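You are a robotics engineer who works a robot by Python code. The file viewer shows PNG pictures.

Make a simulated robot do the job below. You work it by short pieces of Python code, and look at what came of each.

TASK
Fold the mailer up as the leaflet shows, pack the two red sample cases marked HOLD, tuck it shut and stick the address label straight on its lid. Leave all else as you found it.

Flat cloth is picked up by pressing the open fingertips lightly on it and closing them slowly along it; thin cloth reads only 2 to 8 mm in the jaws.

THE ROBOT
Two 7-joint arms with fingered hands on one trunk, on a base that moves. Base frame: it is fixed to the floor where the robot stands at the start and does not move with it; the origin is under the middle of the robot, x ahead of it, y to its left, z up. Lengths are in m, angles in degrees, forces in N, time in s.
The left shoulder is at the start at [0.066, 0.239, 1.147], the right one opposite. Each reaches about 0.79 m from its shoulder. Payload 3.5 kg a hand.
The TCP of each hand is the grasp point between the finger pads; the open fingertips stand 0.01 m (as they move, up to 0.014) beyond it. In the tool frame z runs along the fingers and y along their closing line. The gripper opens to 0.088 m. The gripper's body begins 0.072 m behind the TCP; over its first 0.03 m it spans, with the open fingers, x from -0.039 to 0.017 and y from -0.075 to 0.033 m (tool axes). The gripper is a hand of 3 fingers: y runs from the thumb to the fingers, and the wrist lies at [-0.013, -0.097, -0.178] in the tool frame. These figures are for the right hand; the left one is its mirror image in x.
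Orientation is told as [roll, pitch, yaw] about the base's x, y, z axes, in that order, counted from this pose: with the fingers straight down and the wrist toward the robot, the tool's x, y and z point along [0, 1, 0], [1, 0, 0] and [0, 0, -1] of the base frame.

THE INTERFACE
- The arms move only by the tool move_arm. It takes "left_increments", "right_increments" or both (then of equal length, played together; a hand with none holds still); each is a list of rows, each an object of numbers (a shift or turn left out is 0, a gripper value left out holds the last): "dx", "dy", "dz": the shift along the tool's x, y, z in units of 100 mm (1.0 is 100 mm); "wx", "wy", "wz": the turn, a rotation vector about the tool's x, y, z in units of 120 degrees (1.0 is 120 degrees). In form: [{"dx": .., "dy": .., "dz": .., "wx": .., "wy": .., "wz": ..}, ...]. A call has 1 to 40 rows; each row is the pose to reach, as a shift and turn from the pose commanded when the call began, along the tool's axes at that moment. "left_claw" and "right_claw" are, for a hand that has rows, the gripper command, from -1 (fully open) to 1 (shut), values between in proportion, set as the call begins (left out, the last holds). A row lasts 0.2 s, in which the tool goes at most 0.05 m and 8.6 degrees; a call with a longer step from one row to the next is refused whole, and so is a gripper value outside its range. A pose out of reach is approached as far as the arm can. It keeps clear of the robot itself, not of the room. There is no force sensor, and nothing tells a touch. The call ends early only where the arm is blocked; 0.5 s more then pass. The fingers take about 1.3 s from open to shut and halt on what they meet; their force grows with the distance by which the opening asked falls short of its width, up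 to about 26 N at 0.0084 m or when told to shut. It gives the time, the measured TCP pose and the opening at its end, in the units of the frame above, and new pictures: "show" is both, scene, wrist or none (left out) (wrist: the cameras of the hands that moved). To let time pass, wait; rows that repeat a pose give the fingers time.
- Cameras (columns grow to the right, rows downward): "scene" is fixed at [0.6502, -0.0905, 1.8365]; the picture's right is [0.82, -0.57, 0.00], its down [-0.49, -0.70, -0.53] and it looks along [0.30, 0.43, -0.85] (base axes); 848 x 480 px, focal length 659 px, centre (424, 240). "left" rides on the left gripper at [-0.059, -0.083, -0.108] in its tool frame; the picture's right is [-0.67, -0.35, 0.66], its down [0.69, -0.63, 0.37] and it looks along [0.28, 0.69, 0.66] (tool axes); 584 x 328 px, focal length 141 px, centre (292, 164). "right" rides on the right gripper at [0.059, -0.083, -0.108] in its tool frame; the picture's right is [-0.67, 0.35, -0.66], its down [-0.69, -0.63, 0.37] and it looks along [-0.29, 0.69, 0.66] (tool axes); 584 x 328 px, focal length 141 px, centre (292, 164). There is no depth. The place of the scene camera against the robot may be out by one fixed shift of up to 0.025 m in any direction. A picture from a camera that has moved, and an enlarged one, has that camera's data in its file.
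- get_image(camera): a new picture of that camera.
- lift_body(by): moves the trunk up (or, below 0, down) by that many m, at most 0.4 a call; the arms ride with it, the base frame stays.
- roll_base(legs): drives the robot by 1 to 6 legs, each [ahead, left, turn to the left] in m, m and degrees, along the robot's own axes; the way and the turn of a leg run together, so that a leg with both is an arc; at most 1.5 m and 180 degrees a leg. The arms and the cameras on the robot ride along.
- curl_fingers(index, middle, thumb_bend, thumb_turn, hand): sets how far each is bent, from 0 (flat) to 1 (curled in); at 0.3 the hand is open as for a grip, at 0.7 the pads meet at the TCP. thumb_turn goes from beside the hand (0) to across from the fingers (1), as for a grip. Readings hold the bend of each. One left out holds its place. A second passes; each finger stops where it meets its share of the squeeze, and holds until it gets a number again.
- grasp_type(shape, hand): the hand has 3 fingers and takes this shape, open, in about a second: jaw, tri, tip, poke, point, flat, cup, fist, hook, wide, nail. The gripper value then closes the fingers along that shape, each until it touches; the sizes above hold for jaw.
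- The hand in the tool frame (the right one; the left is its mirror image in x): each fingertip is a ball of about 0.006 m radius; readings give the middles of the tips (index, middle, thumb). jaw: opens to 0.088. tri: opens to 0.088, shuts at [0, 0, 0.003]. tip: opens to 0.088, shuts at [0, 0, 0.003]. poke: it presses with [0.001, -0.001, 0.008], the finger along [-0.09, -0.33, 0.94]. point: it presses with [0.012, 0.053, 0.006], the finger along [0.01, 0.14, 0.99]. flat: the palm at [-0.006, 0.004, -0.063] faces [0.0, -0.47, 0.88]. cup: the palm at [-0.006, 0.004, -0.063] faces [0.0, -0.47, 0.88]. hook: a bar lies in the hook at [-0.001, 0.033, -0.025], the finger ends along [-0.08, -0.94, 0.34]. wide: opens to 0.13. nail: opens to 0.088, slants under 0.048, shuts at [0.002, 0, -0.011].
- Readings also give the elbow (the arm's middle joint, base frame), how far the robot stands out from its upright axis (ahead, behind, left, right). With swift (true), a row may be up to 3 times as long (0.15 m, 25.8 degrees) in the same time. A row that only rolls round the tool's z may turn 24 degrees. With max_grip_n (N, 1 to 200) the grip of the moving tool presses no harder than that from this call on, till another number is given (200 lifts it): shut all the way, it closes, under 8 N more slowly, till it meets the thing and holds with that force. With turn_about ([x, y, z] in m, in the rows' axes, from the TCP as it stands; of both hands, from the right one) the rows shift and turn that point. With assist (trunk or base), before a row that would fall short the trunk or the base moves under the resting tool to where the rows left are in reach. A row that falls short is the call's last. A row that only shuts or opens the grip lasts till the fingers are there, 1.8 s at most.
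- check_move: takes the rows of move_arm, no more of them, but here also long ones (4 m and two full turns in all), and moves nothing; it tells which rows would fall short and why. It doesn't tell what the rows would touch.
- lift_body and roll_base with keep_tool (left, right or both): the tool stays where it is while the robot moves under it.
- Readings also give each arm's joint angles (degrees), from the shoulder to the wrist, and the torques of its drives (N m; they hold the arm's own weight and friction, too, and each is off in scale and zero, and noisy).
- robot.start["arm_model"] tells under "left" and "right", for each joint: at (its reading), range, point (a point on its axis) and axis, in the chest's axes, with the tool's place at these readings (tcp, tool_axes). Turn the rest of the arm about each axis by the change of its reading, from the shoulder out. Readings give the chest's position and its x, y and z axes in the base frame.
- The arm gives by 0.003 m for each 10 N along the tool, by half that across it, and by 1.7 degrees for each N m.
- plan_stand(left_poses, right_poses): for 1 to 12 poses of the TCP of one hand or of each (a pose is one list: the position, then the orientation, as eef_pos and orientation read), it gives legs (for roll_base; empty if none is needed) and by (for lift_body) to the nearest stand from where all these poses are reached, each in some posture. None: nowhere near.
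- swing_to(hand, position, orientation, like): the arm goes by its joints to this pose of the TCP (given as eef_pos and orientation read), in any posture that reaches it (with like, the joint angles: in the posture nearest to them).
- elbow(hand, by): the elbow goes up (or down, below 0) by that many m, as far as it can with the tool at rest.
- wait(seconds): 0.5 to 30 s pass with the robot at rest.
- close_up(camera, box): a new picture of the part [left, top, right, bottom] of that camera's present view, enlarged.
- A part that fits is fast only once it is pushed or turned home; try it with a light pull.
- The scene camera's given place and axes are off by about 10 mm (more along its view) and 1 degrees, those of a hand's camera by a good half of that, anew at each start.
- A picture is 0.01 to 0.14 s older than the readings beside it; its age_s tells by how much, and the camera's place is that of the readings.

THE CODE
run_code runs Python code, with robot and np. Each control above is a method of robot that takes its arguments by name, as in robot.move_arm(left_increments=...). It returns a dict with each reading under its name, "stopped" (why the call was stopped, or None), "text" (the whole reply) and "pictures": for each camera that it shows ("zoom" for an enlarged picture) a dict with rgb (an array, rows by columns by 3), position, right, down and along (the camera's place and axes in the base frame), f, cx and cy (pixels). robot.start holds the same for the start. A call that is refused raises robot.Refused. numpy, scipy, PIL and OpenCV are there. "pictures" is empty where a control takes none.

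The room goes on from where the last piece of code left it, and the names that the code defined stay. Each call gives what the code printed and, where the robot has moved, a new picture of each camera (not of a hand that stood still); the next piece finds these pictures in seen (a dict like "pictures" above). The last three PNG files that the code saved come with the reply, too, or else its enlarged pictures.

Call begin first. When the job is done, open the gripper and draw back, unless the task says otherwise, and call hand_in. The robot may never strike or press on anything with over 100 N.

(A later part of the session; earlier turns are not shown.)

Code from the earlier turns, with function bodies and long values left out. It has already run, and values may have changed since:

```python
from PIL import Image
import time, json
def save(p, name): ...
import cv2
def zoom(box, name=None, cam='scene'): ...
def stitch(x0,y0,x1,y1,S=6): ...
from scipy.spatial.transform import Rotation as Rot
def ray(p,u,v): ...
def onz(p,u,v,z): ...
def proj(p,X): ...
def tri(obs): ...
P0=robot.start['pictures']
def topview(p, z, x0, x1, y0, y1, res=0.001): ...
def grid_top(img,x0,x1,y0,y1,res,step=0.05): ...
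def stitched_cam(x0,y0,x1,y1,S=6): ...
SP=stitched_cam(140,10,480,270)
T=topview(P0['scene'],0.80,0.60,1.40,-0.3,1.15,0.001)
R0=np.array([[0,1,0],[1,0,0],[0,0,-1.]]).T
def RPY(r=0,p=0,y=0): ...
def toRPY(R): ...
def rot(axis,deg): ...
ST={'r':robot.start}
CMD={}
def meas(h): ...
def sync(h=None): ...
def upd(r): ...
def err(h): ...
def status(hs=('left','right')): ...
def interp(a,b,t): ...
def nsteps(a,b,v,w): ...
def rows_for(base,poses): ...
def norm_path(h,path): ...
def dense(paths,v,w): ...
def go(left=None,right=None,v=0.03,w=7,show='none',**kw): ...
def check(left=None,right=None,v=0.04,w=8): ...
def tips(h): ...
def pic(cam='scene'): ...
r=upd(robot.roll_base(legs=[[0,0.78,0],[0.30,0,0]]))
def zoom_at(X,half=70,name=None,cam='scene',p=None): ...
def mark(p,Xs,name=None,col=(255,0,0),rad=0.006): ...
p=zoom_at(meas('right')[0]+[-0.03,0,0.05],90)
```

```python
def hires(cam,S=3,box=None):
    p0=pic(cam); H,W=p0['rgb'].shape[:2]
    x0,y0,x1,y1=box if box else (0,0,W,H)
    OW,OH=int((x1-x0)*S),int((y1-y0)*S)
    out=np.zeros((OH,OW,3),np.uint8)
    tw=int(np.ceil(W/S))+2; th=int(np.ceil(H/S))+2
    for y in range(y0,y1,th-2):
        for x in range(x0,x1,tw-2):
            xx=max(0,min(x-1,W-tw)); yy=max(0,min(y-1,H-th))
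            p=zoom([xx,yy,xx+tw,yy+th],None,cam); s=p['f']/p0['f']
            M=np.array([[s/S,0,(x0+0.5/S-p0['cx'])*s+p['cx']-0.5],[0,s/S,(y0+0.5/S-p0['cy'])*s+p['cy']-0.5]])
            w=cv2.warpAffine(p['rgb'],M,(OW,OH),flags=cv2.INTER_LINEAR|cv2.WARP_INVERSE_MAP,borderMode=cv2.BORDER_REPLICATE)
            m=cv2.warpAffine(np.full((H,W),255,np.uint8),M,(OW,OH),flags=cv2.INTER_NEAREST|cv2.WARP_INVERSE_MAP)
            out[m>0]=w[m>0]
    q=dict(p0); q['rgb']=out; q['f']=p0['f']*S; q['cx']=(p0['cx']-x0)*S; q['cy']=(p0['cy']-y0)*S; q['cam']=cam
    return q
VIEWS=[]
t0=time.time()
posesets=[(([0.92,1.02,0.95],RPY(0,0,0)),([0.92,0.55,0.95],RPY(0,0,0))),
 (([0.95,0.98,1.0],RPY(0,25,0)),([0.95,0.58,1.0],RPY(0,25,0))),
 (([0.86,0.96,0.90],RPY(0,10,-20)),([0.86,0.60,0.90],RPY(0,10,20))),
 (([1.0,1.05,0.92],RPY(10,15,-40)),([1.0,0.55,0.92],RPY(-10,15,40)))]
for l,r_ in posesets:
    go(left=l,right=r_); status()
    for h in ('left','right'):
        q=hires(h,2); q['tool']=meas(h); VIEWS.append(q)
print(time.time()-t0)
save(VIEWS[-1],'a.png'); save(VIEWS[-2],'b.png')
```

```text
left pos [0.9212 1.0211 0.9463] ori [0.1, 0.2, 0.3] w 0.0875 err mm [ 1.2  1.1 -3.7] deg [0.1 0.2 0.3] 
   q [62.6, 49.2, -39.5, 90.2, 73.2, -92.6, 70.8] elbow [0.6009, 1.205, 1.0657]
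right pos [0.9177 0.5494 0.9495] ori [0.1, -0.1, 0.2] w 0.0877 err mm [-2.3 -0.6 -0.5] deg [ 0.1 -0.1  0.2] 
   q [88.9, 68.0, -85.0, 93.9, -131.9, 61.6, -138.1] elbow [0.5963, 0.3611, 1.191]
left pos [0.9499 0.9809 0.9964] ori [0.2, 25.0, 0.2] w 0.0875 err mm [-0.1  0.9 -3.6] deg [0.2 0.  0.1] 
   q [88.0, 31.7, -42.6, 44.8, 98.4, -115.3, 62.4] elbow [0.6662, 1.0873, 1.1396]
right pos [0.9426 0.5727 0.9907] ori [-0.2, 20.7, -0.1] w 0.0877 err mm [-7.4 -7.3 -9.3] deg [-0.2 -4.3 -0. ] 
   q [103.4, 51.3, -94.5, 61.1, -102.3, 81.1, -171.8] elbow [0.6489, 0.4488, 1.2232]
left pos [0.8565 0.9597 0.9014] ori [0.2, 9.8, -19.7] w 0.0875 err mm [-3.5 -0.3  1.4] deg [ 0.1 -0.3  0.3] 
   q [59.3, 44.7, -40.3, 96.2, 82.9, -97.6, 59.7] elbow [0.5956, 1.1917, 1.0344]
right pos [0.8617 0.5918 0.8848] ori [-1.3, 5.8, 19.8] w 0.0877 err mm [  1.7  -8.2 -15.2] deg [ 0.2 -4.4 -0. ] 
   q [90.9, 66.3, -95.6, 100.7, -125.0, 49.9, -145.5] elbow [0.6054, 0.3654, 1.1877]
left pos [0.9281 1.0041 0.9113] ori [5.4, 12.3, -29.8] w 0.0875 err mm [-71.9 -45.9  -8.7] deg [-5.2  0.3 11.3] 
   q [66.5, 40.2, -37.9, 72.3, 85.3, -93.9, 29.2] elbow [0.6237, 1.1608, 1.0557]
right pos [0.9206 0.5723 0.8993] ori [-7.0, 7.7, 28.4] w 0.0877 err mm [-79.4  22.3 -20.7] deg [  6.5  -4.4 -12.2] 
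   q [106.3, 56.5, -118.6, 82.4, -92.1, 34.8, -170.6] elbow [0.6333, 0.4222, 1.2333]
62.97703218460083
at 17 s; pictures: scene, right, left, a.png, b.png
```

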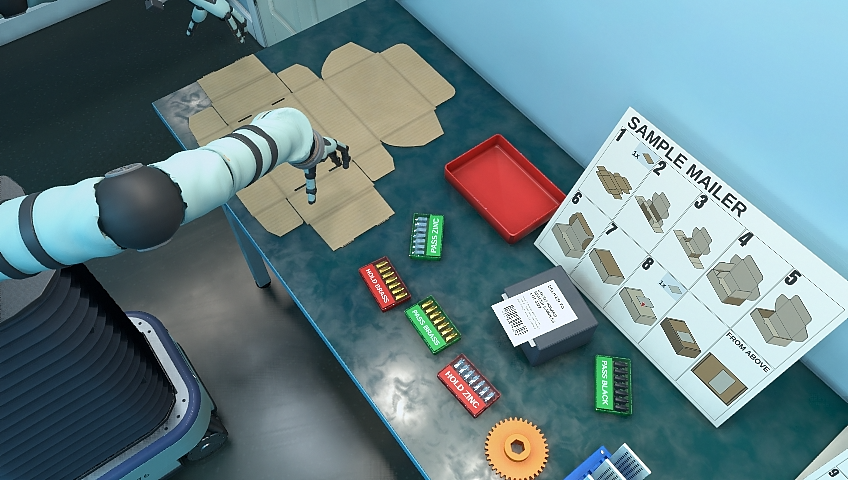

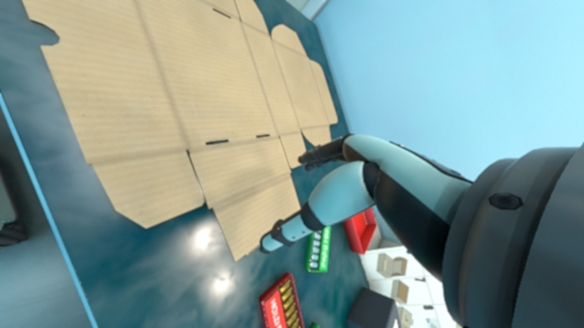

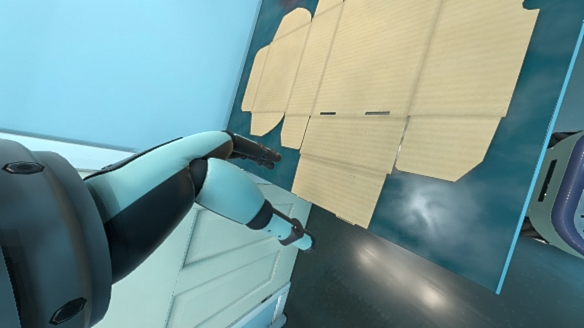

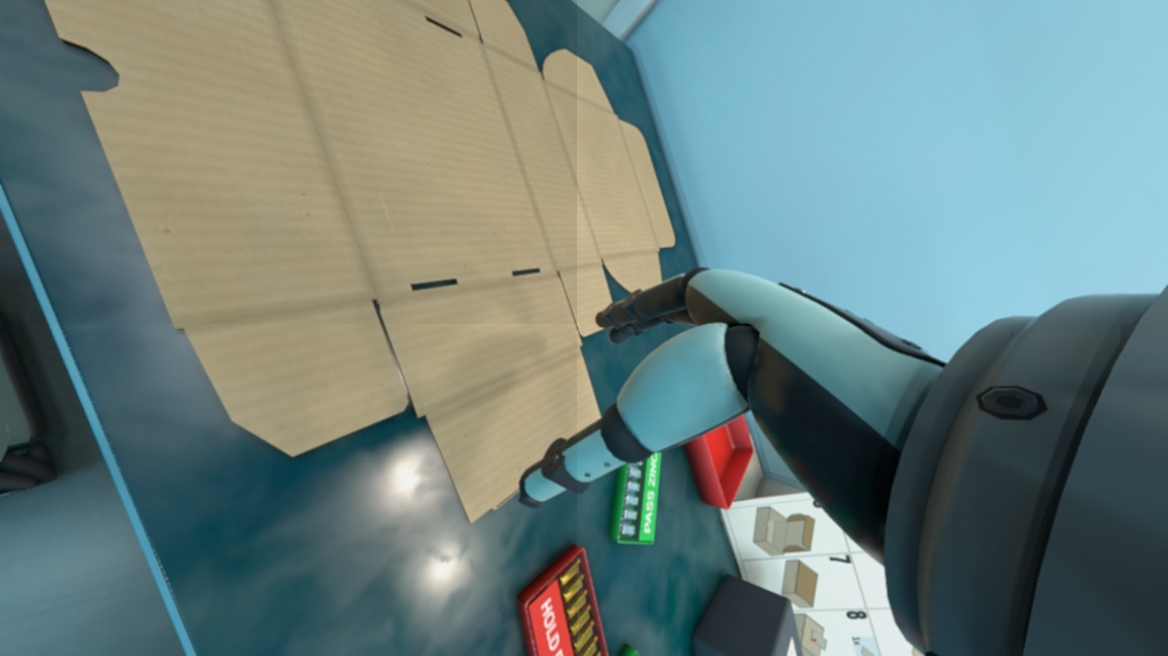

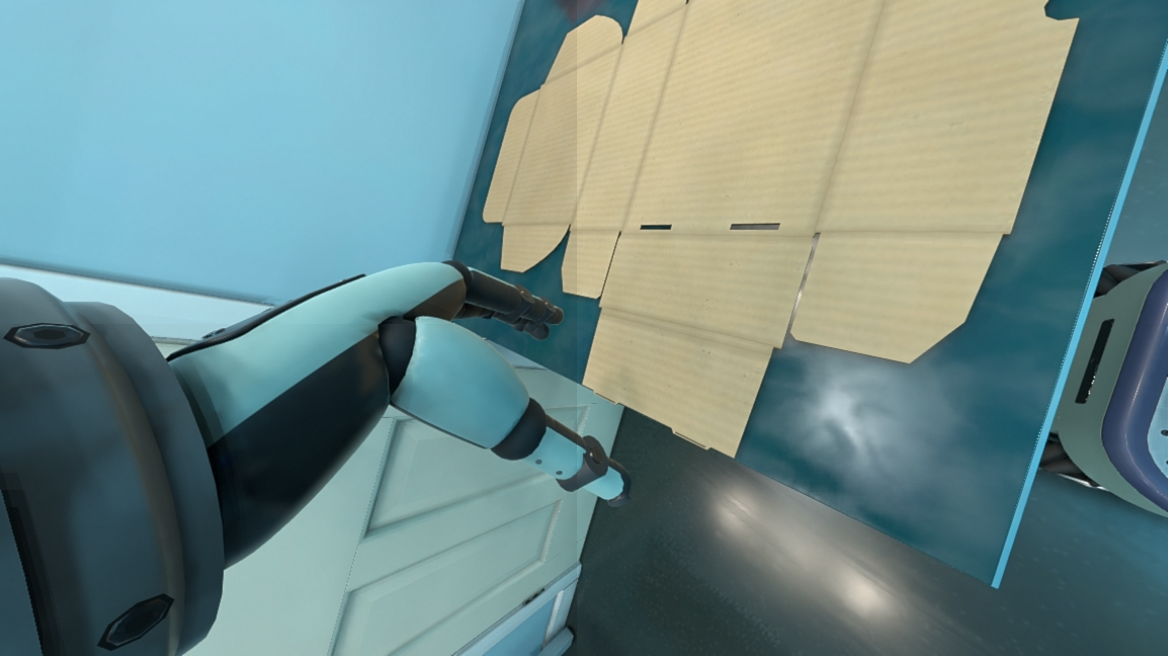

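```python
print(ST['r']['text'][:900]); print(ST['r'].keys())
sync()
from scipy.optimize import least_squares
SP['cx']+=0  # stitched scene picture
SC=hires('scene',1)
def topv(p,z,x0,x1,y0,y1,res):
    xs=x1-np.arange(int(round((x1-x0)/res)))*res; ys=y1-np.arange(int(round((y1-y0)/res)))*res
    X,Y=np.meshgrid(xs,ys,indexing='ij'); Pw=np.stack([X,Y,np.full_like(X,z)],-1)
    uv=(proj(p,Pw)-0.5).astype(np.float32)
    uv[((Pw-p['position'])@p['along'])<0.01]=-1e4
    return cv2.remap(np.asarray(p['rgb']),uv[...,0],uv[...,1],cv2.INTER_LINEAR)
# fix half-pixel convention of the first stitched picture
SP['cx']=(424-140)*6+0.5; SP['cy']=(240-10)*6+0.5
BOX=(0.70,1.35,0.40,1.15); RES=0.0005
REF=topv(SP,0.80,*BOX,RES)
fe=[(407,573),(413,731),(851,555),(857,714),(272,127),(955,100),(253,397),(993,368),(86,528),(95,803),(1168,485),(1178,761),(270,920),(1011,890),(642,930),(410,350),(836,333),(253,810),(1022,780),(243,507),(1012,477),(400,65),(826,48)]
FE=np.array([[1.25-r*0.0005,1.10-c*0.0005,0.80] for c,r in fe])
def w2t(X): return np.array([(BOX[3]-X[1])/RES,(BOX[1]-X[0])/RES])
def t2w(c,r,z): return np.array([BOX[1]-r*RES,BOX[3]-c*RES,z])
def chan(im): im=im.astype(np.float32); return cv2.GaussianBlur(im[...,0],(0,0),1.5)
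def match(p,z,search=70,hp=36):
    T=topv(p,z,*BOX,RES); A=chan(T); B=chan(REF); out={}
    for i,X in enumerate(FE):
        c,r=np.round(w2t(X)).astype(int)
        t=B[r-hp:r+hp+1,c-hp:c+hp+1]; s=A[r-hp-search:r+hp+search+1,c-hp-search:c+hp+search+1]
        if s.shape!=(2*(hp+search)+1,)*2: continue
        m=cv2.matchTemplate(s,t,cv2.TM_CCOEFF_NORMED); j=np.unravel_index(m.argmax(),m.shape)
        if m[j]<0.88 or min(j)==0 or max(j)==m.shape[0]-1: continue
        rr,cc=r+j[0]-search,c+j[1]-search
        if (T[rr-hp:rr+hp+1,cc-hp:cc+hp+1].sum(-1)==0).any(): continue
        out[i]=t2w(cc,rr,z)
    return out
for v in VIEWS:
    m=match(v,0.80); v['m']=m
    print(v['cam'],len(m),{i:np.round((m[i]-FE[i])[:2]*1000).astype(int).tolist() for i in m})
```

```text
time: 17.5
left_eef_pos: [0.9281, 1.0041, 0.9113]
left_orientation: [5.4, 12.3, -29.8]
left_grip_width: 0.0875
left_shape: jaw
left_bend: [0.3, 0.3, 0.3, 0.97]
left_fingertips: [[-0.0046, 0.0489, 0.0021], [0.008, 0.0501, 0.0032], [0.0002, -0.0502, 0.0007]]
left_joint angles: [66.5, 40.2, -37.9, 72.3, 85.3, -93.9, 29.2]
left_joint torques: [15.41, 4.72, 4.47, 2.28, -0.13, 0.34, 0.01]
left_elbow: [0.6237, 1.1608, 1.0557]
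right_eef_pos: [0.9206, 0.5723, 0.8993]
right_orientation: [-7.0, 7.7, 28.4]
right_grip_width: 0.0877
right_shape: jaw
right_bend: [0.3, 0.3, 0.3, 0.97]
right_fingertips: [[0.0052, 0.0489, 0.0027], [-0.0081, 0.0504, 0.0016], [-0.0003, -0.0502, 0.0011]]
right_joint angles: [106.3, 56.5, -118.6, 82.4, -92.1, 34.8, -170.6]
right_joint torques: [14.42, 3.63, 4.2, -1.71, -0.14, -0.28, 0.09]
right_elbow: [0.6333, 0.4222, 1.2333]
right hand out of reach, approached as far as the 
dict_keys(['stopped', 'text', 'time', 'left_eef_pos', 'left_orientation', 'left_grip_width', 'left_shape', 'left_bend', 'left_fingertips', 'left_joint angles', 'left_joint torques', 'left_elbow', 'right_eef_pos', 'right_orientation', 'right_grip_width', 'right_shape', 'right_bend', 'right_fingertips', 'right_joint angles', 'right_joint torques', 'right_elbow', 'right hand out of reach, approached as far as the arm can', "left joints allow a turn about the tool's z of", "right joints allow a turn about the tool's z of", 'trunk travel left (down, up)', 'robot x, y, heading', 'stands out', 'chest position', 'chest axes', 'pictures'])
Traceback (most recent call last):
  File "code9", line 6, in <module>
    SC=hires('scene',1)
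  File "code8", line 11, in hires
    p=zoom([xx,yy,xx+tw,yy+th],None,cam); s=p['f']/p0['f']
  File "code2", line 4, in zoom
    r=robot.close_up(camera=cam, box=box); p=r['pictures']['zoom']
Refused: 850 is not a number from 0 to 848
at 17 s; pictures: none, as the robot has not moved
```

```python
print(ST['r']['text'][850:])
def topv(p,z,x0,x1,y0,y1,res):
    xs=x1-np.arange(int(round((x1-x0)/res)))*res; ys=y1-np.arange(int(round((y1-y0)/res)))*res
    X,Y=np.meshgrid(xs,ys,indexing='ij'); Pw=np.stack([X,Y,np.full_like(X,z)],-1)
    uv=(proj(p,Pw)-0.5).astype(np.float32)
    uv[((Pw-p['position'])@p['along'])<0.01]=-1e4
    return cv2.remap(np.asarray(p['rgb']),uv[...,0],uv[...,1],cv2.INTER_LINEAR)
SP['cx']=(424-140)*6+0.5; SP['cy']=(240-10)*6+0.5
BOX=(0.70,1.35,0.40,1.15); RES=0.0005
REF=topv(SP,0.80,*BOX,RES)
fe=[(407,573),(413,731),(851,555),(857,714),(272,127),(955,100),(253,397),(993,368),(86,528),(95,803),(1168,485),(1178,761),(270,920),(1011,890),(642,930),(410,350),(836,333),(253,810),(1022,780),(243,507),(1012,477),(400,65),(826,48)]
FE=np.array([[1.25-r*0.0005,1.10-c*0.0005,0.80] for c,r in fe])
def w2t(X): return np.array([(BOX[3]-X[1])/RES,(BOX[1]-X[0])/RES])
def t2w(c,r,z): return np.array([BOX[1]-r*RES,BOX[3]-c*RES,z])
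def chan(im): im=im.astype(np.float32); return cv2.GaussianBlur(im[...,0],(0,0),1.5)
def match(p,z,search=70,hp=36):
    T=topv(p,z,*BOX,RES); A=chan(T); B=chan(REF); out={}
    for i,X in enumerate(FE):
        c,r=np.round(w2t(X)).astype(int)
        t=B[r-hp:r+hp+1,c-hp:c+hp+1]; s=A[r-hp-search:r+hp+search+1,c-hp-search:c+hp+search+1]
        if s.shape!=(2*(hp+search)+1,)*2: continue
        m=cv2.matchTemplate(s,t,cv2.TM_CCOEFF_NORMED); j=np.unravel_index(m.argmax(),m.shape)
        if m[j]<0.88 or min(j)==0 or max(j)==m.shape[0]-1: continue
        rr,cc=r+j[0]-search,c+j[1]-search
        if (T[rr-hp:rr+hp+1,cc-hp:cc+hp+1].sum(-1)==0).any(): continue
        out[i]=t2w(cc,rr,z)
    return out
for v in VIEWS:
    m=match(v,0.80); v['m']=m
    print(v['cam'],len(m),{i:np.round((m[i]-FE[i])[:2]*1000).astype(int).tolist() for i in m})
```

```text
right hand out of reach, approached as far as the arm can: row 3 (row 3: joint 7 at its end (1 is at the shoulder); short by 0.01 m and 2.0 degrees)
left joints allow a turn about the tool's z of: [50.0, -110.0]
right joints allow a turn about the tool's z of: [0.0, 0.0]
trunk travel left (down, up): [-0.225, 0.23]
robot x, y, heading: [0.2969, 0.7951, 0.7]
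stands out: [0.7, 0.255, 0.439, 0.457]
chest position: [0.3148, 0.7967, 1.1482]
chest axes: [[0.9895, 0.0125, -0.144], [-0.0126, 0.9999, 0.0], [0.144, 0.0018, 0.9896]]
left 9 {0: [18, -19], 1: [16, -17], 4: [29, -23], 6: [23, -19], 15: [22, -21], 16: [12, -25], 19: [22, -18], 21: [28, -26], 22: [17, -31]}
right 12 {0: [17, -14], 2: [11, -17], 3: [10, -15], 5: [14, -22], 7: [11, -20], 10: [8, -19], 13: [8, -14], 15: [18, -16], 16: [12, -20], 20: [10, -19], 21: [22, -18], 22: [15, -22]}
left 12 {0: [18, -17], 1: [16, -15], 2: [10, -20], 3: [9, -18], 4: [24, -21], 6: [21, -18], 8: [23, -14], 14: [10, -13], 15: [20, -19], 16: [12, -23], 19: [21, -17], 21: [23, -24]}
right 15 {0: [15, -16], 1: [14, -14], 2: [9, -18], 3: [9, -16], 5: [12, -23], 7: [9, -21], 10: [6, -20], 11: [4, -18], 13: [6, -15], 14: [10, -13], 15: [16, -18], 16: [10, -21], 18: [6, -16], 20: [8, -20], 22: [13, -23]}
left 9 {0: [26, -20], 1: [23, -18], 2: [18, -27], 3: [15, -25], 8: [32, -21], 14: [15, -20], 15: [31, -23], 16: [22, -30], 22: [29, -35]}
right 15 {0: [20, -15], 1: [18, -13], 2: [14, -19], 3: [13, -18], 4: [27, -18], 5: [17, -26], 7: [24, 5], 10: [12, 20], 11: [5, 29], 14: [14, -13], 15: [22, -17], 16: [16, -22], 18: [10, -18], 21: [26, -21], 22: [19, -26]}
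left 7 {0: [23, -23], 1: [20, -21], 6: [29, -23], 15: [27, -26], 16: [18, -32], 19: [27, -21], 21: [34, -30]}
right 12 {2: [12, -16], 3: [11, -15], 4: [24, -15], 5: [22, -6], 7: [20, 1], 10: [10, -15], 13: [8, -14], 15: [20, -15], 16: [14, -19], 20: [12, -19], 21: [24, -18], 22: [17, -22]}
at 17 s; pictures: none, as the robot has not moved
```

```python
CAL={'scene':np.zeros(6),'left':np.zeros(6),'right':np.zeros(6)}
def corr(p,cam,c=None):
    c=CAL[cam] if c is None else c
    q=dict(p); Rm=np.stack([p['right'],p['down'],p['along']],1)
    U,_,Vt=np.linalg.svd(Rm); Rm=U@Vt
    q['position']=np.array(p['position'])+Rm@c[:3]; Rn=Rm@Rot.from_rotvec(c[3:]).as_matrix()
    q['right'],q['down'],q['along']=Rn.T; return q
def collect(z):
    obs=[]
    for k,v in enumerate(VIEWS):
        vc=corr(v,v['cam'],CAL[v['cam']])
        m=match(vc,z,search=70)
        for i,X in m.items(): obs.append((k,i,proj(vc,X)))
    return obs
SOBS=proj(SP,FE)
def unpack(x): return x[0],{'scene':x[1:7],'left':x[7:13],'right':x[13:19]},x[19:19+6*len(VIEWS)].reshape(-1,6)
TIPOBS=[]
def resid(x,obs):
    z,c,nu=unpack(x); sp=corr(SP,'scene',c['scene'])
    F=np.array([onz(sp,*uv,z) for uv in SOBS]); out=[]
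    vs=[corr(v,v['cam'],c[v['cam']]+nu[k]) for k,v in enumerate(VIEWS)]
    for k,i,uv in obs: out+=list((proj(vs[k],F[i])-uv)/1.0)
    for p,uv,X in TIPOBS: out+=list((proj(corr(p,'scene',c['scene']),X)-uv)/(p['f']/1000*1.0))
    out+=list(c['scene'][:3]/0.02)+list(c['scene'][3:]/0.017)
    for h in ('left','right'): out+=list(c[h][:3]/0.005)+list(c[h][3:]/0.01)
    out+=list((nu[:,:3]/0.0008).ravel())+list((nu[:,3:]/0.002).ravel())
    return np.array(out)
x=np.zeros(19+6*len(VIEWS)); x[0]=0.8
obs=collect(0.8)
for it in range(2):
    s=least_squares(resid,x,args=(obs,),loss='cauchy' if it else 'soft_l1',x_scale=0.001); x=s.x
    z,c,nu=unpack(x); print(z,c); rr=resid(x,obs)[:2*len(obs)]; print(np.median(abs(rr)),np.sum(abs(rr)>3),len(rr))
CAL.update(c); ZB=z; XCAL=x; OBS=obs
print(nu)
sp=corr(SP,'scene'); FW=np.array([onz(sp,*uv,ZB) for uv in SOBS]); print(FW)
p=corr(zoom_at(meas('right')[0]+[-0.03,0,0.05],70),'scene'); mark(p,tips('right'),'a.png')
for h,n in (('left','b.png'),('right','c.png')):
    p=corr(zoom_at(meas(h)[0],110,cam=h),h); mark(p,tips(h),n)
```

```text
0.8055457535394849 {'scene': array([-0.0077,  0.0061, -0.0001,  0.0002,  0.0159,  0.0138]), 'left': array([ 0.0067,  0.0001,  0.0012, -0.0034,  0.0002, -0.0126]), 'right': array([-0.0007, -0.0015, -0.0008, -0.0001,  0.0026, -0.0059])}
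0.3029254503261427 10 184
0.8057075501121053 {'scene': array([-0.0044,  0.0084,  0.0029,  0.0021,  0.0132,  0.0143]), 'left': array([ 0.0063,  0.0002,  0.0017, -0.0022,  0.002 , -0.0132]), 'right': array([-0.0001, -0.001 ,  0.0002,  0.0018,  0.0002, -0.0054])}
0.22630539982606024 10 184
[[-0.0002 -0.0001  0.0002 -0.0008 -0.0004 -0.0007]
 [ 0.0001  0.      0.     -0.0006  0.0001  0.0004]
 [ 0.0001 -0.     -0.0002  0.0001  0.0006 -0.0002]
 [-0.0003 -0.0001  0.0006  0.0003 -0.0002  0.0006]
 [ 0.      0.0001  0.0002  0.0002 -0.0002  0.0005]
 [-0.0002 -0.0003 -0.      0.0016 -0.0006 -0.0012]
 [ 0.0001  0.0001 -0.0001  0.0003  0.0002  0.0001]
 [ 0.0004  0.0005 -0.0005 -0.0008  0.0008 -0.0002]]
[[0.9761 0.8767 0.8057]
 [0.8978 0.8749 0.8057]
 [0.9808 0.6572 0.8057]
 [0.9021 0.6555 0.8057]
 [1.1983 0.9401 0.8057]
 [1.2053 0.6021 0.8057]
 [1.0647 0.9515 0.8057]
 [1.0721 0.5855 0.8057]
 [1.0014 1.035  0.8057]
 [0.8652 1.0325 0.8057]
 [1.0125 0.4999 0.8057]
 [0.8758 0.4972 0.8057]
 [0.8057 0.9469 0.8057]
 [0.8136 0.5808 0.8057]
 [0.7973 0.7633 0.8057]
 [1.0865 0.8735 0.8057]
 [1.0909 0.6628 0.8057]
 [0.8603 0.9545 0.8057]
 [0.8679 0.5745 0.8057]
 [1.0103 0.9572 0.8057]
 [1.0179 0.577  0.8057]
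 [1.2279 0.8763 0.8057]
 [1.2323 0.6655 0.8057]]
at 17 s; pictures: a.png, b.png, c.png
```

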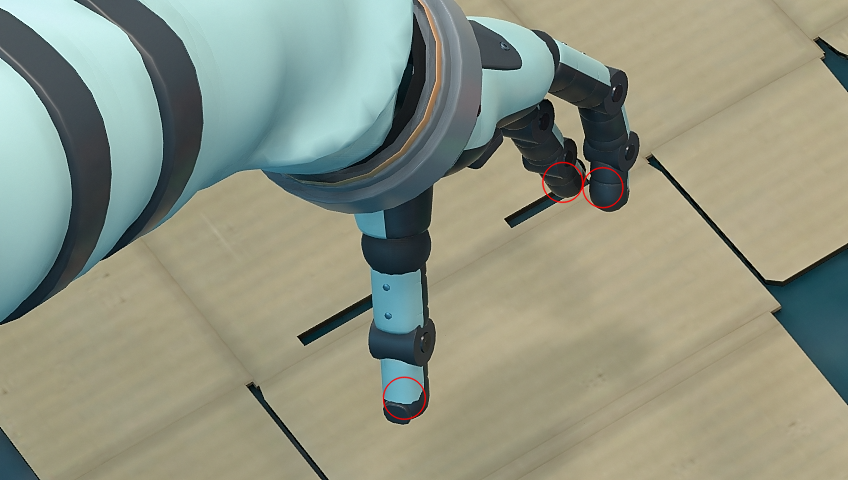

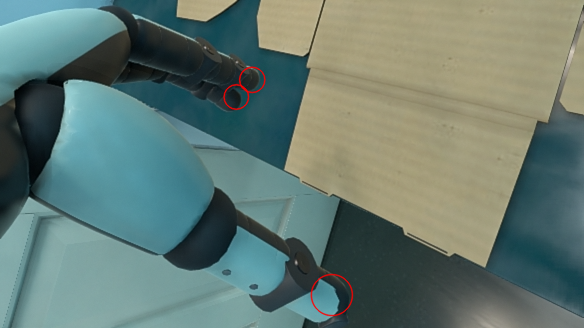

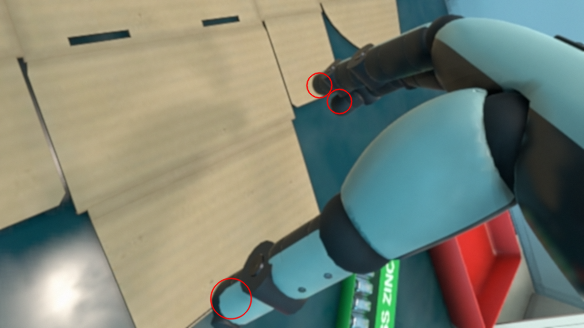

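```python
BC=FW[:4].mean(0); d=(FW[0]+FW[1]-FW[2]-FW[3]); BYAW=np.degrees(np.arctan2(-d[0],d[1])); print(BC,BYAW,np.degrees(np.arctan2(*(FW[0]+FW[2]-FW[1]-FW[3])[[1,0]])))
def planev(p,O,A,B,a0,a1,b0,b1,res,grid=0.01,lab=0.05):
    # picture up = +A, left = +B
    a=a1-np.arange(int(round((a1-a0)/res)))*res; b=b1-np.arange(int(round((b1-b0)/res)))*res
    Pw=np.array(O)+a[:,None,None]*np.array(A)+b[None,:,None]*np.array(B)
    uv=(proj(p,Pw)-0.5).astype(np.float32); uv[((Pw-p['position'])@p['along'])<0.005]=-1e4
    img=cv2.remap(np.asarray(p['rgb']),uv[...,0],uv[...,1],cv2.INTER_CUBIC)
    if grid:
        for x in np.arange(np.ceil(a0/grid),a1/grid)*grid:
            r=int(round((a1-x)/res))
            for y in np.arange(np.ceil(b0/grid),b1/grid)*grid:
                c=int(round((b1-y)/res))
                big=abs(x/lab-round(x/lab))<1e-6 and abs(y/lab-round(y/lab))<1e-6
                if big: cv2.drawMarker(img,(c,r),(255,0,255),cv2.MARKER_CROSS,9,1)
                elif 0<=r<img.shape[0] and 0<=c<img.shape[1]: img[r,c]=(255,0,255)
        for x in np.arange(np.ceil(a0/lab),a1/lab)*lab: cv2.putText(img,'%d'%round(x*1000),(2,int((a1-x)/res)+4),0,0.45,(255,255,0),1)
        for y in np.arange(np.ceil(b0/lab),b1/lab)*lab: cv2.putText(img,'%d'%round(y*1000),(int((b1-y)/res)-12,14),0,0.45,(255,255,0),1)
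    return img
Rb=rot([0,0,1],BYAW)
img=planev(sp,BC,Rb[:,0],Rb[:,1],-0.2,0.38,-0.3,0.3,0.0004)
Image.fromarray(img).save('a.png')
Image.fromarray(planev(sp,BC,Rb[:,0],Rb[:,1],-0.1,0.1,-0.29,-0.08,0.0002)).save('b.png')
```

```text
[0.9392 0.766  0.8057] 1.1716340209413414 1.2715128994281668
at 17 s; pictures: a.png, b.png
```

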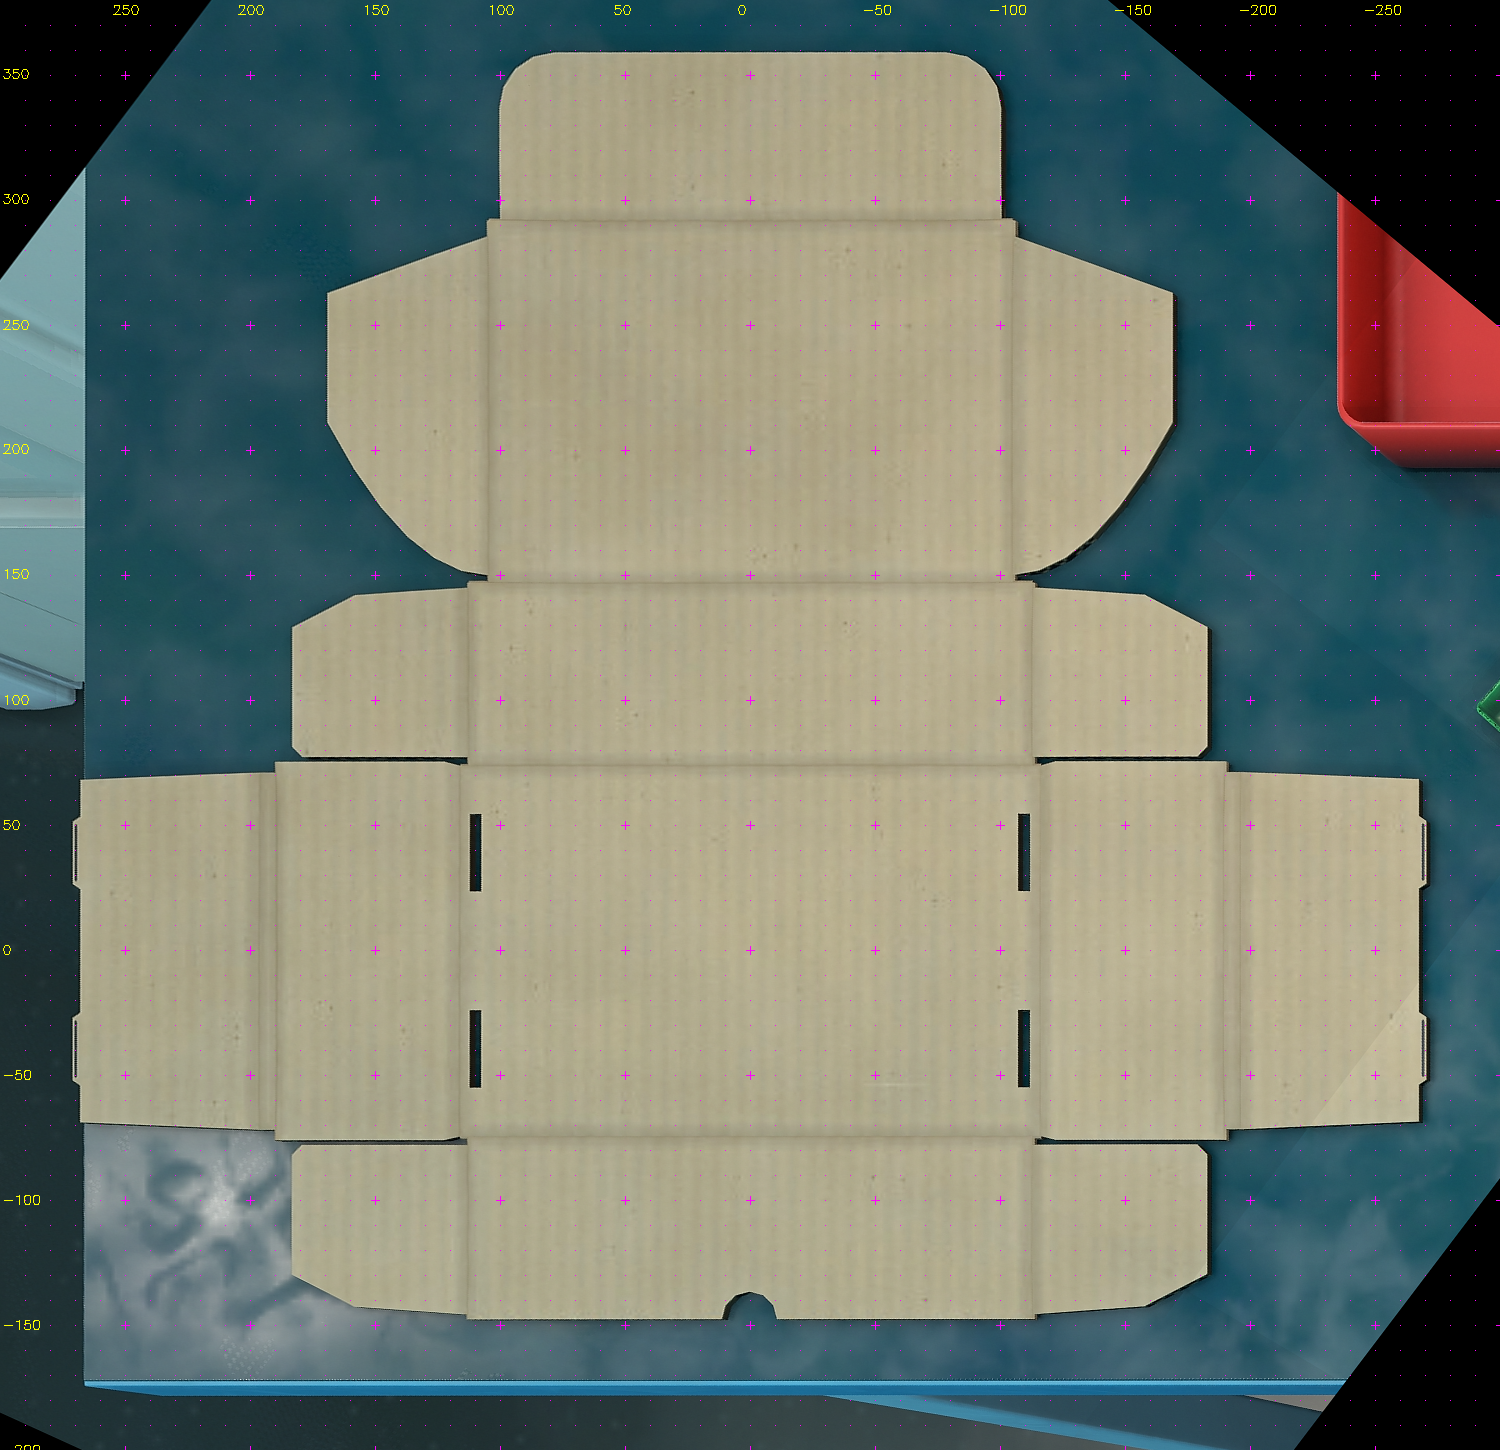

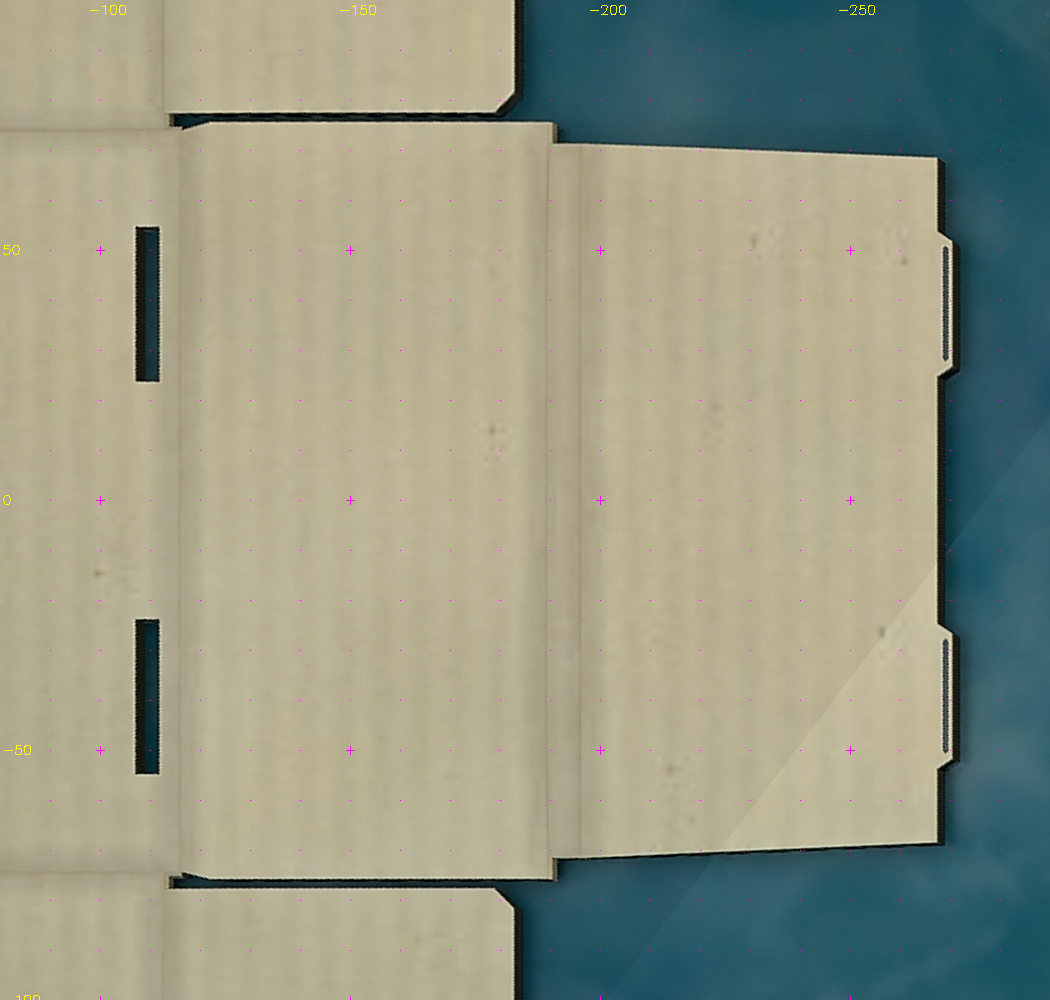

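```python
AM=robot.start['arm_model']
def _rv(ax,a):
    K=np.array([[0,-ax[2],ax[1]],[ax[2],0,-ax[0]],[-ax[1],ax[0],0]]); return np.eye(3)+np.sin(a)*K+(1-np.cos(a))*K@K
MOD={}
for h in AM:
    m=AM[h]; ax=np.array(m['axis']); ax/=np.linalg.norm(ax,axis=1)[:,None]
    U,_,Vt=np.linalg.svd(np.array(m['tool_axes']).T)
    MOD[h]=dict(at=np.array(m['at']),rg=np.array(m['range']),pt=np.array(m['point']),ax=ax,tcp=np.array(m['tcp']),R=U@Vt)
def chest():
    r=ST['r']; U,_,Vt=np.linalg.svd(np.array(r['chest axes']).T); return np.array(r['chest position']),U@Vt
def fk(h,q,ch=None):
    m=MOD[h]; t,R=chest() if ch is None else ch; t=t.copy(); pts=[];axs=[]
    for i in range(7):
        pts.append(R@m['pt'][i]+t); axs.append(R@m['ax'][i])
        Ri=_rv(m['ax'][i],np.radians(q[i]-m['at'][i])); t=t+R@(m['pt'][i]-Ri@m['pt'][i]); R=R@Ri
    return R@m['tcp']+t,R@m['R'],np.array(pts),np.array(axs)
def qnow(h): return np.array(ST['r'][h+'_joint angles'],float)
def ik(h,p,R,q0,ch=None,it=60,center=0.15):
    m=MOD[h]; q=np.array(q0,float); mid=m['rg'].mean(1); half=(m['rg'][:,1]-m['rg'][:,0])/2
    for k in range(it):
        pp,RR,pts,axs=fk(h,q,ch); e=np.r_[p-pp,0.25*Rot.from_matrix(R@RR.T).as_rotvec()]
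        J=np.r_[np.cross(axs,pp-pts).T,0.25*axs.T]
        Ji=J.T@np.linalg.inv(J@J.T+1e-5*np.eye(6)); dq=Ji@e
        if k<it-8:
            s=(q-mid)/half; dq+=(np.eye(7)-Ji@J)@(-center*s**5)
        elif np.linalg.norm(e)<2e-4: break
        n=np.abs(dq).max()
        if n>0.3: dq*=0.3/n
        q=np.clip(q+np.degrees(dq),m['rg'][:,0],m['rg'][:,1])
    pp,RR,pts,axs=fk(h,q,ch); e=np.linalg.norm(np.r_[p-pp,0.25*Rot.from_matrix(R@RR.T).as_rotvec()])
    return q,e,np.minimum(q-m['rg'][:,0],m['rg'][:,1]-q).min(),pts
def ikall(h,p,R,n=24,ch=None,seed=0):
    rng=np.random.default_rng(seed); m=MOD[h]; out=[]
    for k in range(n):
        q0=np.r_[rng.uniform(20,110),rng.uniform(20,90),rng.uniform(-90,0),rng.uniform(50,120),rng.uniform(-150,150,3)]
        q,e,mg,pts=ik(h,np.array(p),R,q0,ch)
        if e<1e-3 and not any(np.abs(q-o[0]).max()<25 for o in out): out.append((q,mg,pts[3]))
    return sorted(out,key=lambda o:-o[1])
for h in ('left','right'):
    p,R,pts,axs=fk(h,qnow(h)); print(h,p-meas(h)[0],toRPY(R),pts[3],ST['r'][h+'_elbow'])
for h,p in (('left',[0.93,0.85,0.83]),('right',[0.93,0.72,0.83])):
    for o in ikall(h,p,RPY()): print(h,np.round(o[0]),round(o[1]),o[2])
```

```text
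left [-0.0024 -0.0015  0.004 ] [  5.4051  12.0615 -29.9085] [0.6247 1.1607 1.0572] [0.6237, 1.1608, 1.0557]
right [-0.0028 -0.0024  0.0029] [-6.9302  7.5485 28.3783] [0.6331 0.4199 1.2343] [0.6333, 0.4222, 1.2333]
left [ 83.  29. -84.  69.  66. -67.  92.] 52 [0.6623 1.0766 1.095 ]
left [ 68.  23. -56.  69.  53. -81.  81.] 46 [0.6372 1.0724 1.0212]
left [  98.   27. -111.   69. -131.   50. -107.] 33 [0.6725 1.0463 1.1596]
left [ 54.   2. -17.  68.  26. -90.  57.] 25 [0.588  1.0002 0.9481]
left [ 110.   19. -133.   69.   84.  -34.  104.] 14 [0.6691 0.9984 1.2008]
left [  56.    8.  -26.   68.  161.   89. -169.] 3 [0.5998 1.0229 0.9591]
right [ 82.  35. -84.  74.  65. -67.  93.] 58 [0.6641 0.4929 1.0969]
right [ 65.  28. -55.  74.  54. -81.  81.] 51 [0.6376 0.4972 1.0188]
right [  97.   33. -110.   74. -134.   51. -106.] 30 [0.6762 0.523  1.1624]
right [ 50.   4. -13.  73.  26. -92.  54.] 27 [0.5835 0.5848 0.9357]
right [  53.   13.  -26.   73.  163.   91. -170.] 1 [0.601  0.5472 0.9531]
at 17 s; pictures: none, as the robot has not moved
```

```python
def upd(r):
    ST['r']=r
    bad=[k for k in r if 'out of reach' in k or 'fall' in k or 'fell' in k or 'short' in k]
    ST['bad']=bool(bad or r.get('stopped'))
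    if r.get('stopped'): print('STOPPED:',r['stopped'])
    for k in bad: print('SHORT:',k,r[k])
    return r
def go(left=None,right=None,v=0.03,w=7,show='none',**kw):
    paths={h:norm_path(h,p) for h,p in (('left',left),('right',right)) if p is not None}
    D=dense(paths,v,w); n=len(next(iter(D.values())))
    i=0
    while i<n:
        j=min(n,i+40)
        for h in D:
            for k in range(i,j):
                if np.degrees(np.linalg.norm(Rot.from_matrix(CMD[h][1].T@D[h][k][1]).as_rotvec()))>165: j=k;break
        a={h+'_increments':rows_for(CMD[h],D[h][i:j]) for h in D}
        if j==n and show!='none': a['show']=show
        r=upd(robot.move_arm(**a,**kw))
        if ST['bad']:
            for h in D: sync(h)
            status(list(D)); raise RuntimeError('move ended early')
        for h in D: CMD[h]=D[h][j-1]
        i=j
    return r
def swing(h,p,R,like=None):
    if like is None: like=ikall(h,p,R)[0][0]
    r=upd(robot.swing_to(hand=h,position=[float(a) for a in p],orientation=[float(a) for a in toRPY(R)],like=[float(a) for a in like]))
    CMD[h]=(np.array(p,float),R)
    if ST['bad']: sync(h); raise RuntimeError('swing')
def shape(h,s): upd(robot.grasp_type(shape=s,hand=h))
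def curl(h,**k): upd(robot.curl_fingers(hand=h,**k))
def grip(h,c,**kw): go(**{h:(None,None),h+'_claw':c},**kw)
go(left=([0.85,1.05,1.0],RPY()),right=([0.85,0.5,1.08],RPY()))
swing('right',[0.85,0.5,1.10],RPY(),[80,50,-60,100,90,-80,95])
status()
# view direction of scene camera toward the hand
sc=corr(P0['scene'],'scene'); Pc=np.array([0.88,0.52,1.05]); dv=Pc-sc['position']; dv/=np.linalg.norm(dv); print(dv)
xax=dv; zax=np.array([0.8,0,0]); zax=zax-xax*(xax@zax); zax/=np.linalg.norm(zax)
Rv=rot(xax,0)@np.stack([xax,np.cross(zax,xax),zax],1); print(toRPY(Rv))
for a in (0,20,37,-20):
    print(a,[(np.round(o[0]),round(o[1])) for o in ikall('right',Pc,rot(xax,a)@Rv)[:2]])
```

```text
left pos [0.8523 1.0528 0.9996] ori [-0.2, 0.1, 0.0] w 0.0875 err mm [ 2.3  2.8 -0.4] deg [-0.2  0.1  0. ] 
   q [57.4, 61.3, -31.7, 108.7, 85.2, -102.4, 79.1] elbow [0.56, 1.2599, 1.0881]
right pos [0.8495 0.4995 1.0991] ori [0.0, 0.3, 0.1] w 0.0878 err mm [-0.5 -0.5 -0.9] deg [-0.   0.3  0.1] 
   q [69.1, 75.3, -33.1, 104.8, 103.0, -103.7, 74.9] elbow [0.5474, 0.3153, 1.1695]
[ 0.2321  0.6009 -0.7648]
[-103.4211  -38.157    90.    ]
0 [(array([ 16.,  31.,  -1., 106.,  -9.,  17., -25.]), 38), (array([ 16.,  39.,  -7., 106.,  27.,  19., -58.]), 38)]
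20 [(array([ 17.,  19.,   1., 117.,  -7., -18., -20.]), 27), (array([ 17.,  11.,   7., 117.,  21., -18., -55.]), 27)]
37 [(array([ 22.,   8.,   2., 121., -11., -44., -17.]), 23), (array([ 39.,  59., -40., 122., -10., -80.,  58.]), 22)]
-20 [(array([ 22.,  39.,  -5.,  89., -16.,  52., -32.]), 55), (array([ 31.,  61., -36.,  89.,  26.,  63., -66.]), 55)]
at 23 s; pictures: scene, right, left
```

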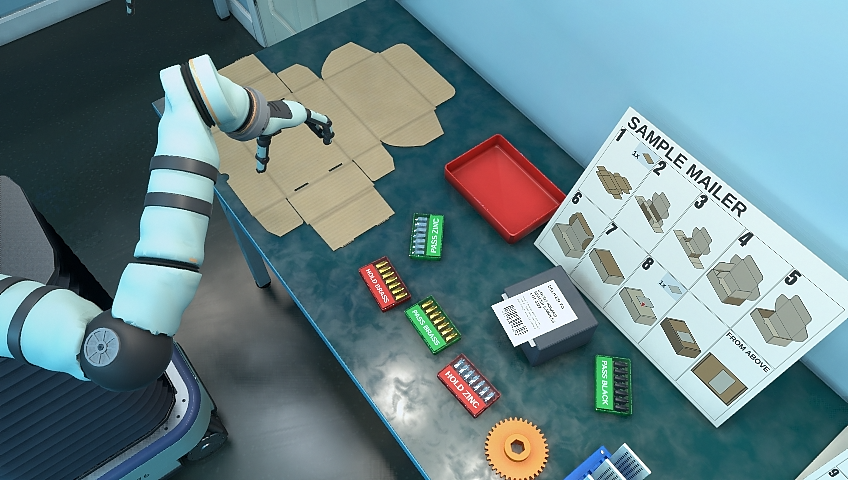

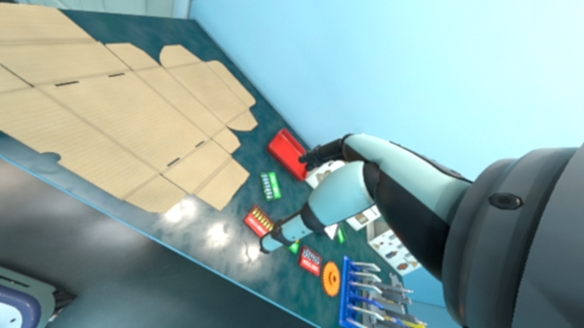

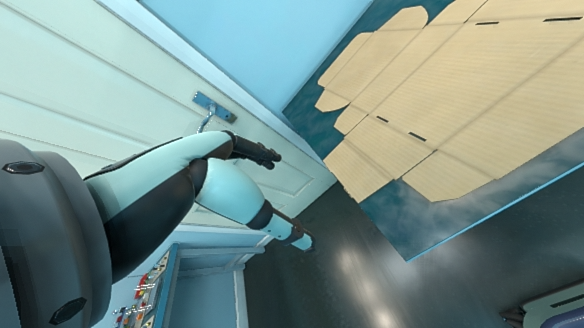

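```python
Pc=np.array([0.90,0.42,1.12]); dv=Pc-sc['position']; dv/=np.linalg.norm(dv)
xax=dv; zax=np.array([0.8,0,0]); zax=zax-xax*(xax@zax); zax/=np.linalg.norm(zax)
Rv=rot(xax,-10)@np.stack([xax,np.cross(zax,xax),zax],1)
o=ikall('right',Pc,Rv); print([(np.round(a[0]),round(a[1])) for a in o[:4]])
swing('right',Pc,Rv,o[0][0]); status(['right'])
def profile(h,label,A=1,B=2,half=105):
    p,R=meas(h); z=corr(zoom_at(p-0.065*R[:,2]-0.02*R[:,1],half),'scene')
    z=dict(z); z['rgb']=mark(z,tips(h))
    img=planev(z,p,R[:,A],-R[:,B],-0.10,0.11,-0.03,0.15,0.0004)
    cv2.putText(img,label,(120,40),0,0.7,(255,255,0),2); return img
ims=[]
for s in ('jaw','nail','point','poke','flat','hook'):
    shape('right',s); print(s,ST['r']['right_bend'],ST['r']['right_fingertips'],ST['r']['right_grip_width']); ims.append(profile('right',s))
Image.fromarray(np.vstack([np.hstack(ims[:3]),np.hstack(ims[3:])])).save('a.png')
```

```text
[(array([ 23.,  49.,   3.,  89., -10.,  41., -21.]), 55), (array([ 29.,  73., -28.,  89.,  38.,  55., -60.]), 55), (array([ 27.,  31.,  22.,  89., -56.,  50.,   6.]), 54), (array([ 62.,  86., -79.,  90.,  56.,  79., -79.]), 54)]
Traceback (most recent call last):
  File "code15", line 6, in <module>
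    swing('right',Pc,Rv,o[0][0]); status(['right'])
    ~~~~~^^^^^^^^^^^^^^^^^^^^^^^
  File "code14", line 29, in swing
    r=upd(robot.swing_to(hand=h,position=[float(a) for a in p],orientation=[float(a) for a in toRPY(R)],like=[float(a) for a in like]))
          ~~~~~~~~~~~~~~^^^^^^^^^^^^^^^^^^^^^^^^^^^^^^^^^^^^^^^^^^^^^^^^^^^^^^^^^^^^^^^^^^^^^^^^^^^^^^^^^^^^^^^^^^^^^^^^^^^^^^^^^^^^^^
Refused: it found no way there; nothing moved
at 23 s; pictures: scene
```

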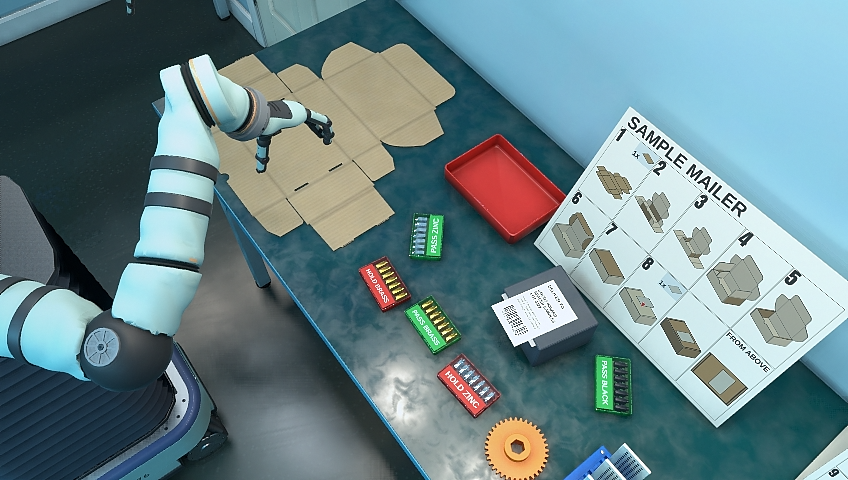

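```python
def minrot(a,b):
    a=np.array(a,float);b=np.array(b,float);a/=np.linalg.norm(a);b/=np.linalg.norm(b)
    c=np.cross(a,b); n=np.linalg.norm(c)
    return np.eye(3) if n<1e-9 else _rv(c/n,np.arctan2(n,a@b))
Pc=np.array([0.90,0.40,1.05]); dv=Pc-sc['position']; dv/=np.linalg.norm(dv)
Rv=rot(dv,20)@minrot([0,1,0],dv)@RPY(); print(toRPY(Rv))
print(check(right=(Pc,Rv))[:600])
go(right=(Pc,Rv)); status(['right'])
def profile(h,label,A=1,B=2,half=105):
    p,R=meas(h); z=corr(zoom_at(p-0.065*R[:,2]-0.02*R[:,1],half),'scene')
    z=dict(z); z['rgb']=mark(z,tips(h))
    img=planev(z,p,R[:,A],-R[:,B],-0.10,0.11,-0.03,0.15,0.0004)
    cv2.putText(img,label,(120,40),0,0.7,(255,255,0),2); return img
ims=[]
for s in ('jaw','nail','point','poke','flat','hook'):
    shape('right',s); print(s,ST['r']['right_bend'],ST['r']['right_fingertips'],ST['r']['right_grip_width']); ims.append(profile('right',s))
Image.fromarray(np.vstack([np.hstack(ims[:3]),np.hstack(ims[3:])])).save('a.png')
```

```text
[-54.6651   3.254  -32.0944]
every row is in reach
right fingertips at the last pose, as now bent (base frame): [[0.942, 0.375, 1.042], [0.938, 0.367, 1.053], [0.857, 0.426, 1.052]]
right pos [0.8996 0.4008 1.051 ] ori [-54.8, 3.3, -32.1] w 0.0878 err mm [-0.4  0.8  1. ] deg [-0.1  0.1  0. ] 
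   q [87.7, 52.1, -70.1, 68.5, 93.5, -148.0, 93.7] elbow [0.6416, 0.4259, 1.1658]
jaw [0.3, 0.3, 0.3, 0.97] [[0.0052, 0.0489, 0.0027], [-0.0081, 0.0504, 0.0016], [-0.0003, -0.0502, 0.0011]] 0.0878
nail [0.31, 0.9, 0.33, 0.97] [[0.0002, 0.0484, 0.0025], [-0.0081, -0.003, -0.0348], [-0.0003, -0.0502, 0.0011]] 0.0861
point [0.28, 0.98, 0.99, 0.63] [[0.0124, 0.0543, -0.0002], [-0.0082, -0.0057, -0.0461], [0.0144, 0.0293, -0.0236]] 0.0
poke [0.67, 0.9, 1.0, 0.94] [[0.0005, 0.0054, 0.0039], [-0.0082, -0.0028, -0.035], [0.009, 0.0008, -0.0332]] 0.0
flat [0.02, 0.02, 0.35, 0.2] [[0.0085, 0.0778, -0.0168], [-0.0089, 0.0858, -0.0125], [0.0383, 0.0448, -0.0383]] 0.0
hook [0.58, 0.5, 0.73, 0.16] [[0.008, 0.0291, -0.0127], [-0.009, 0.0325, -0.0069], [0.0413, 0.042, -0.0361]] 0.0398
at 33 s; pictures: scene, right, a.png
```

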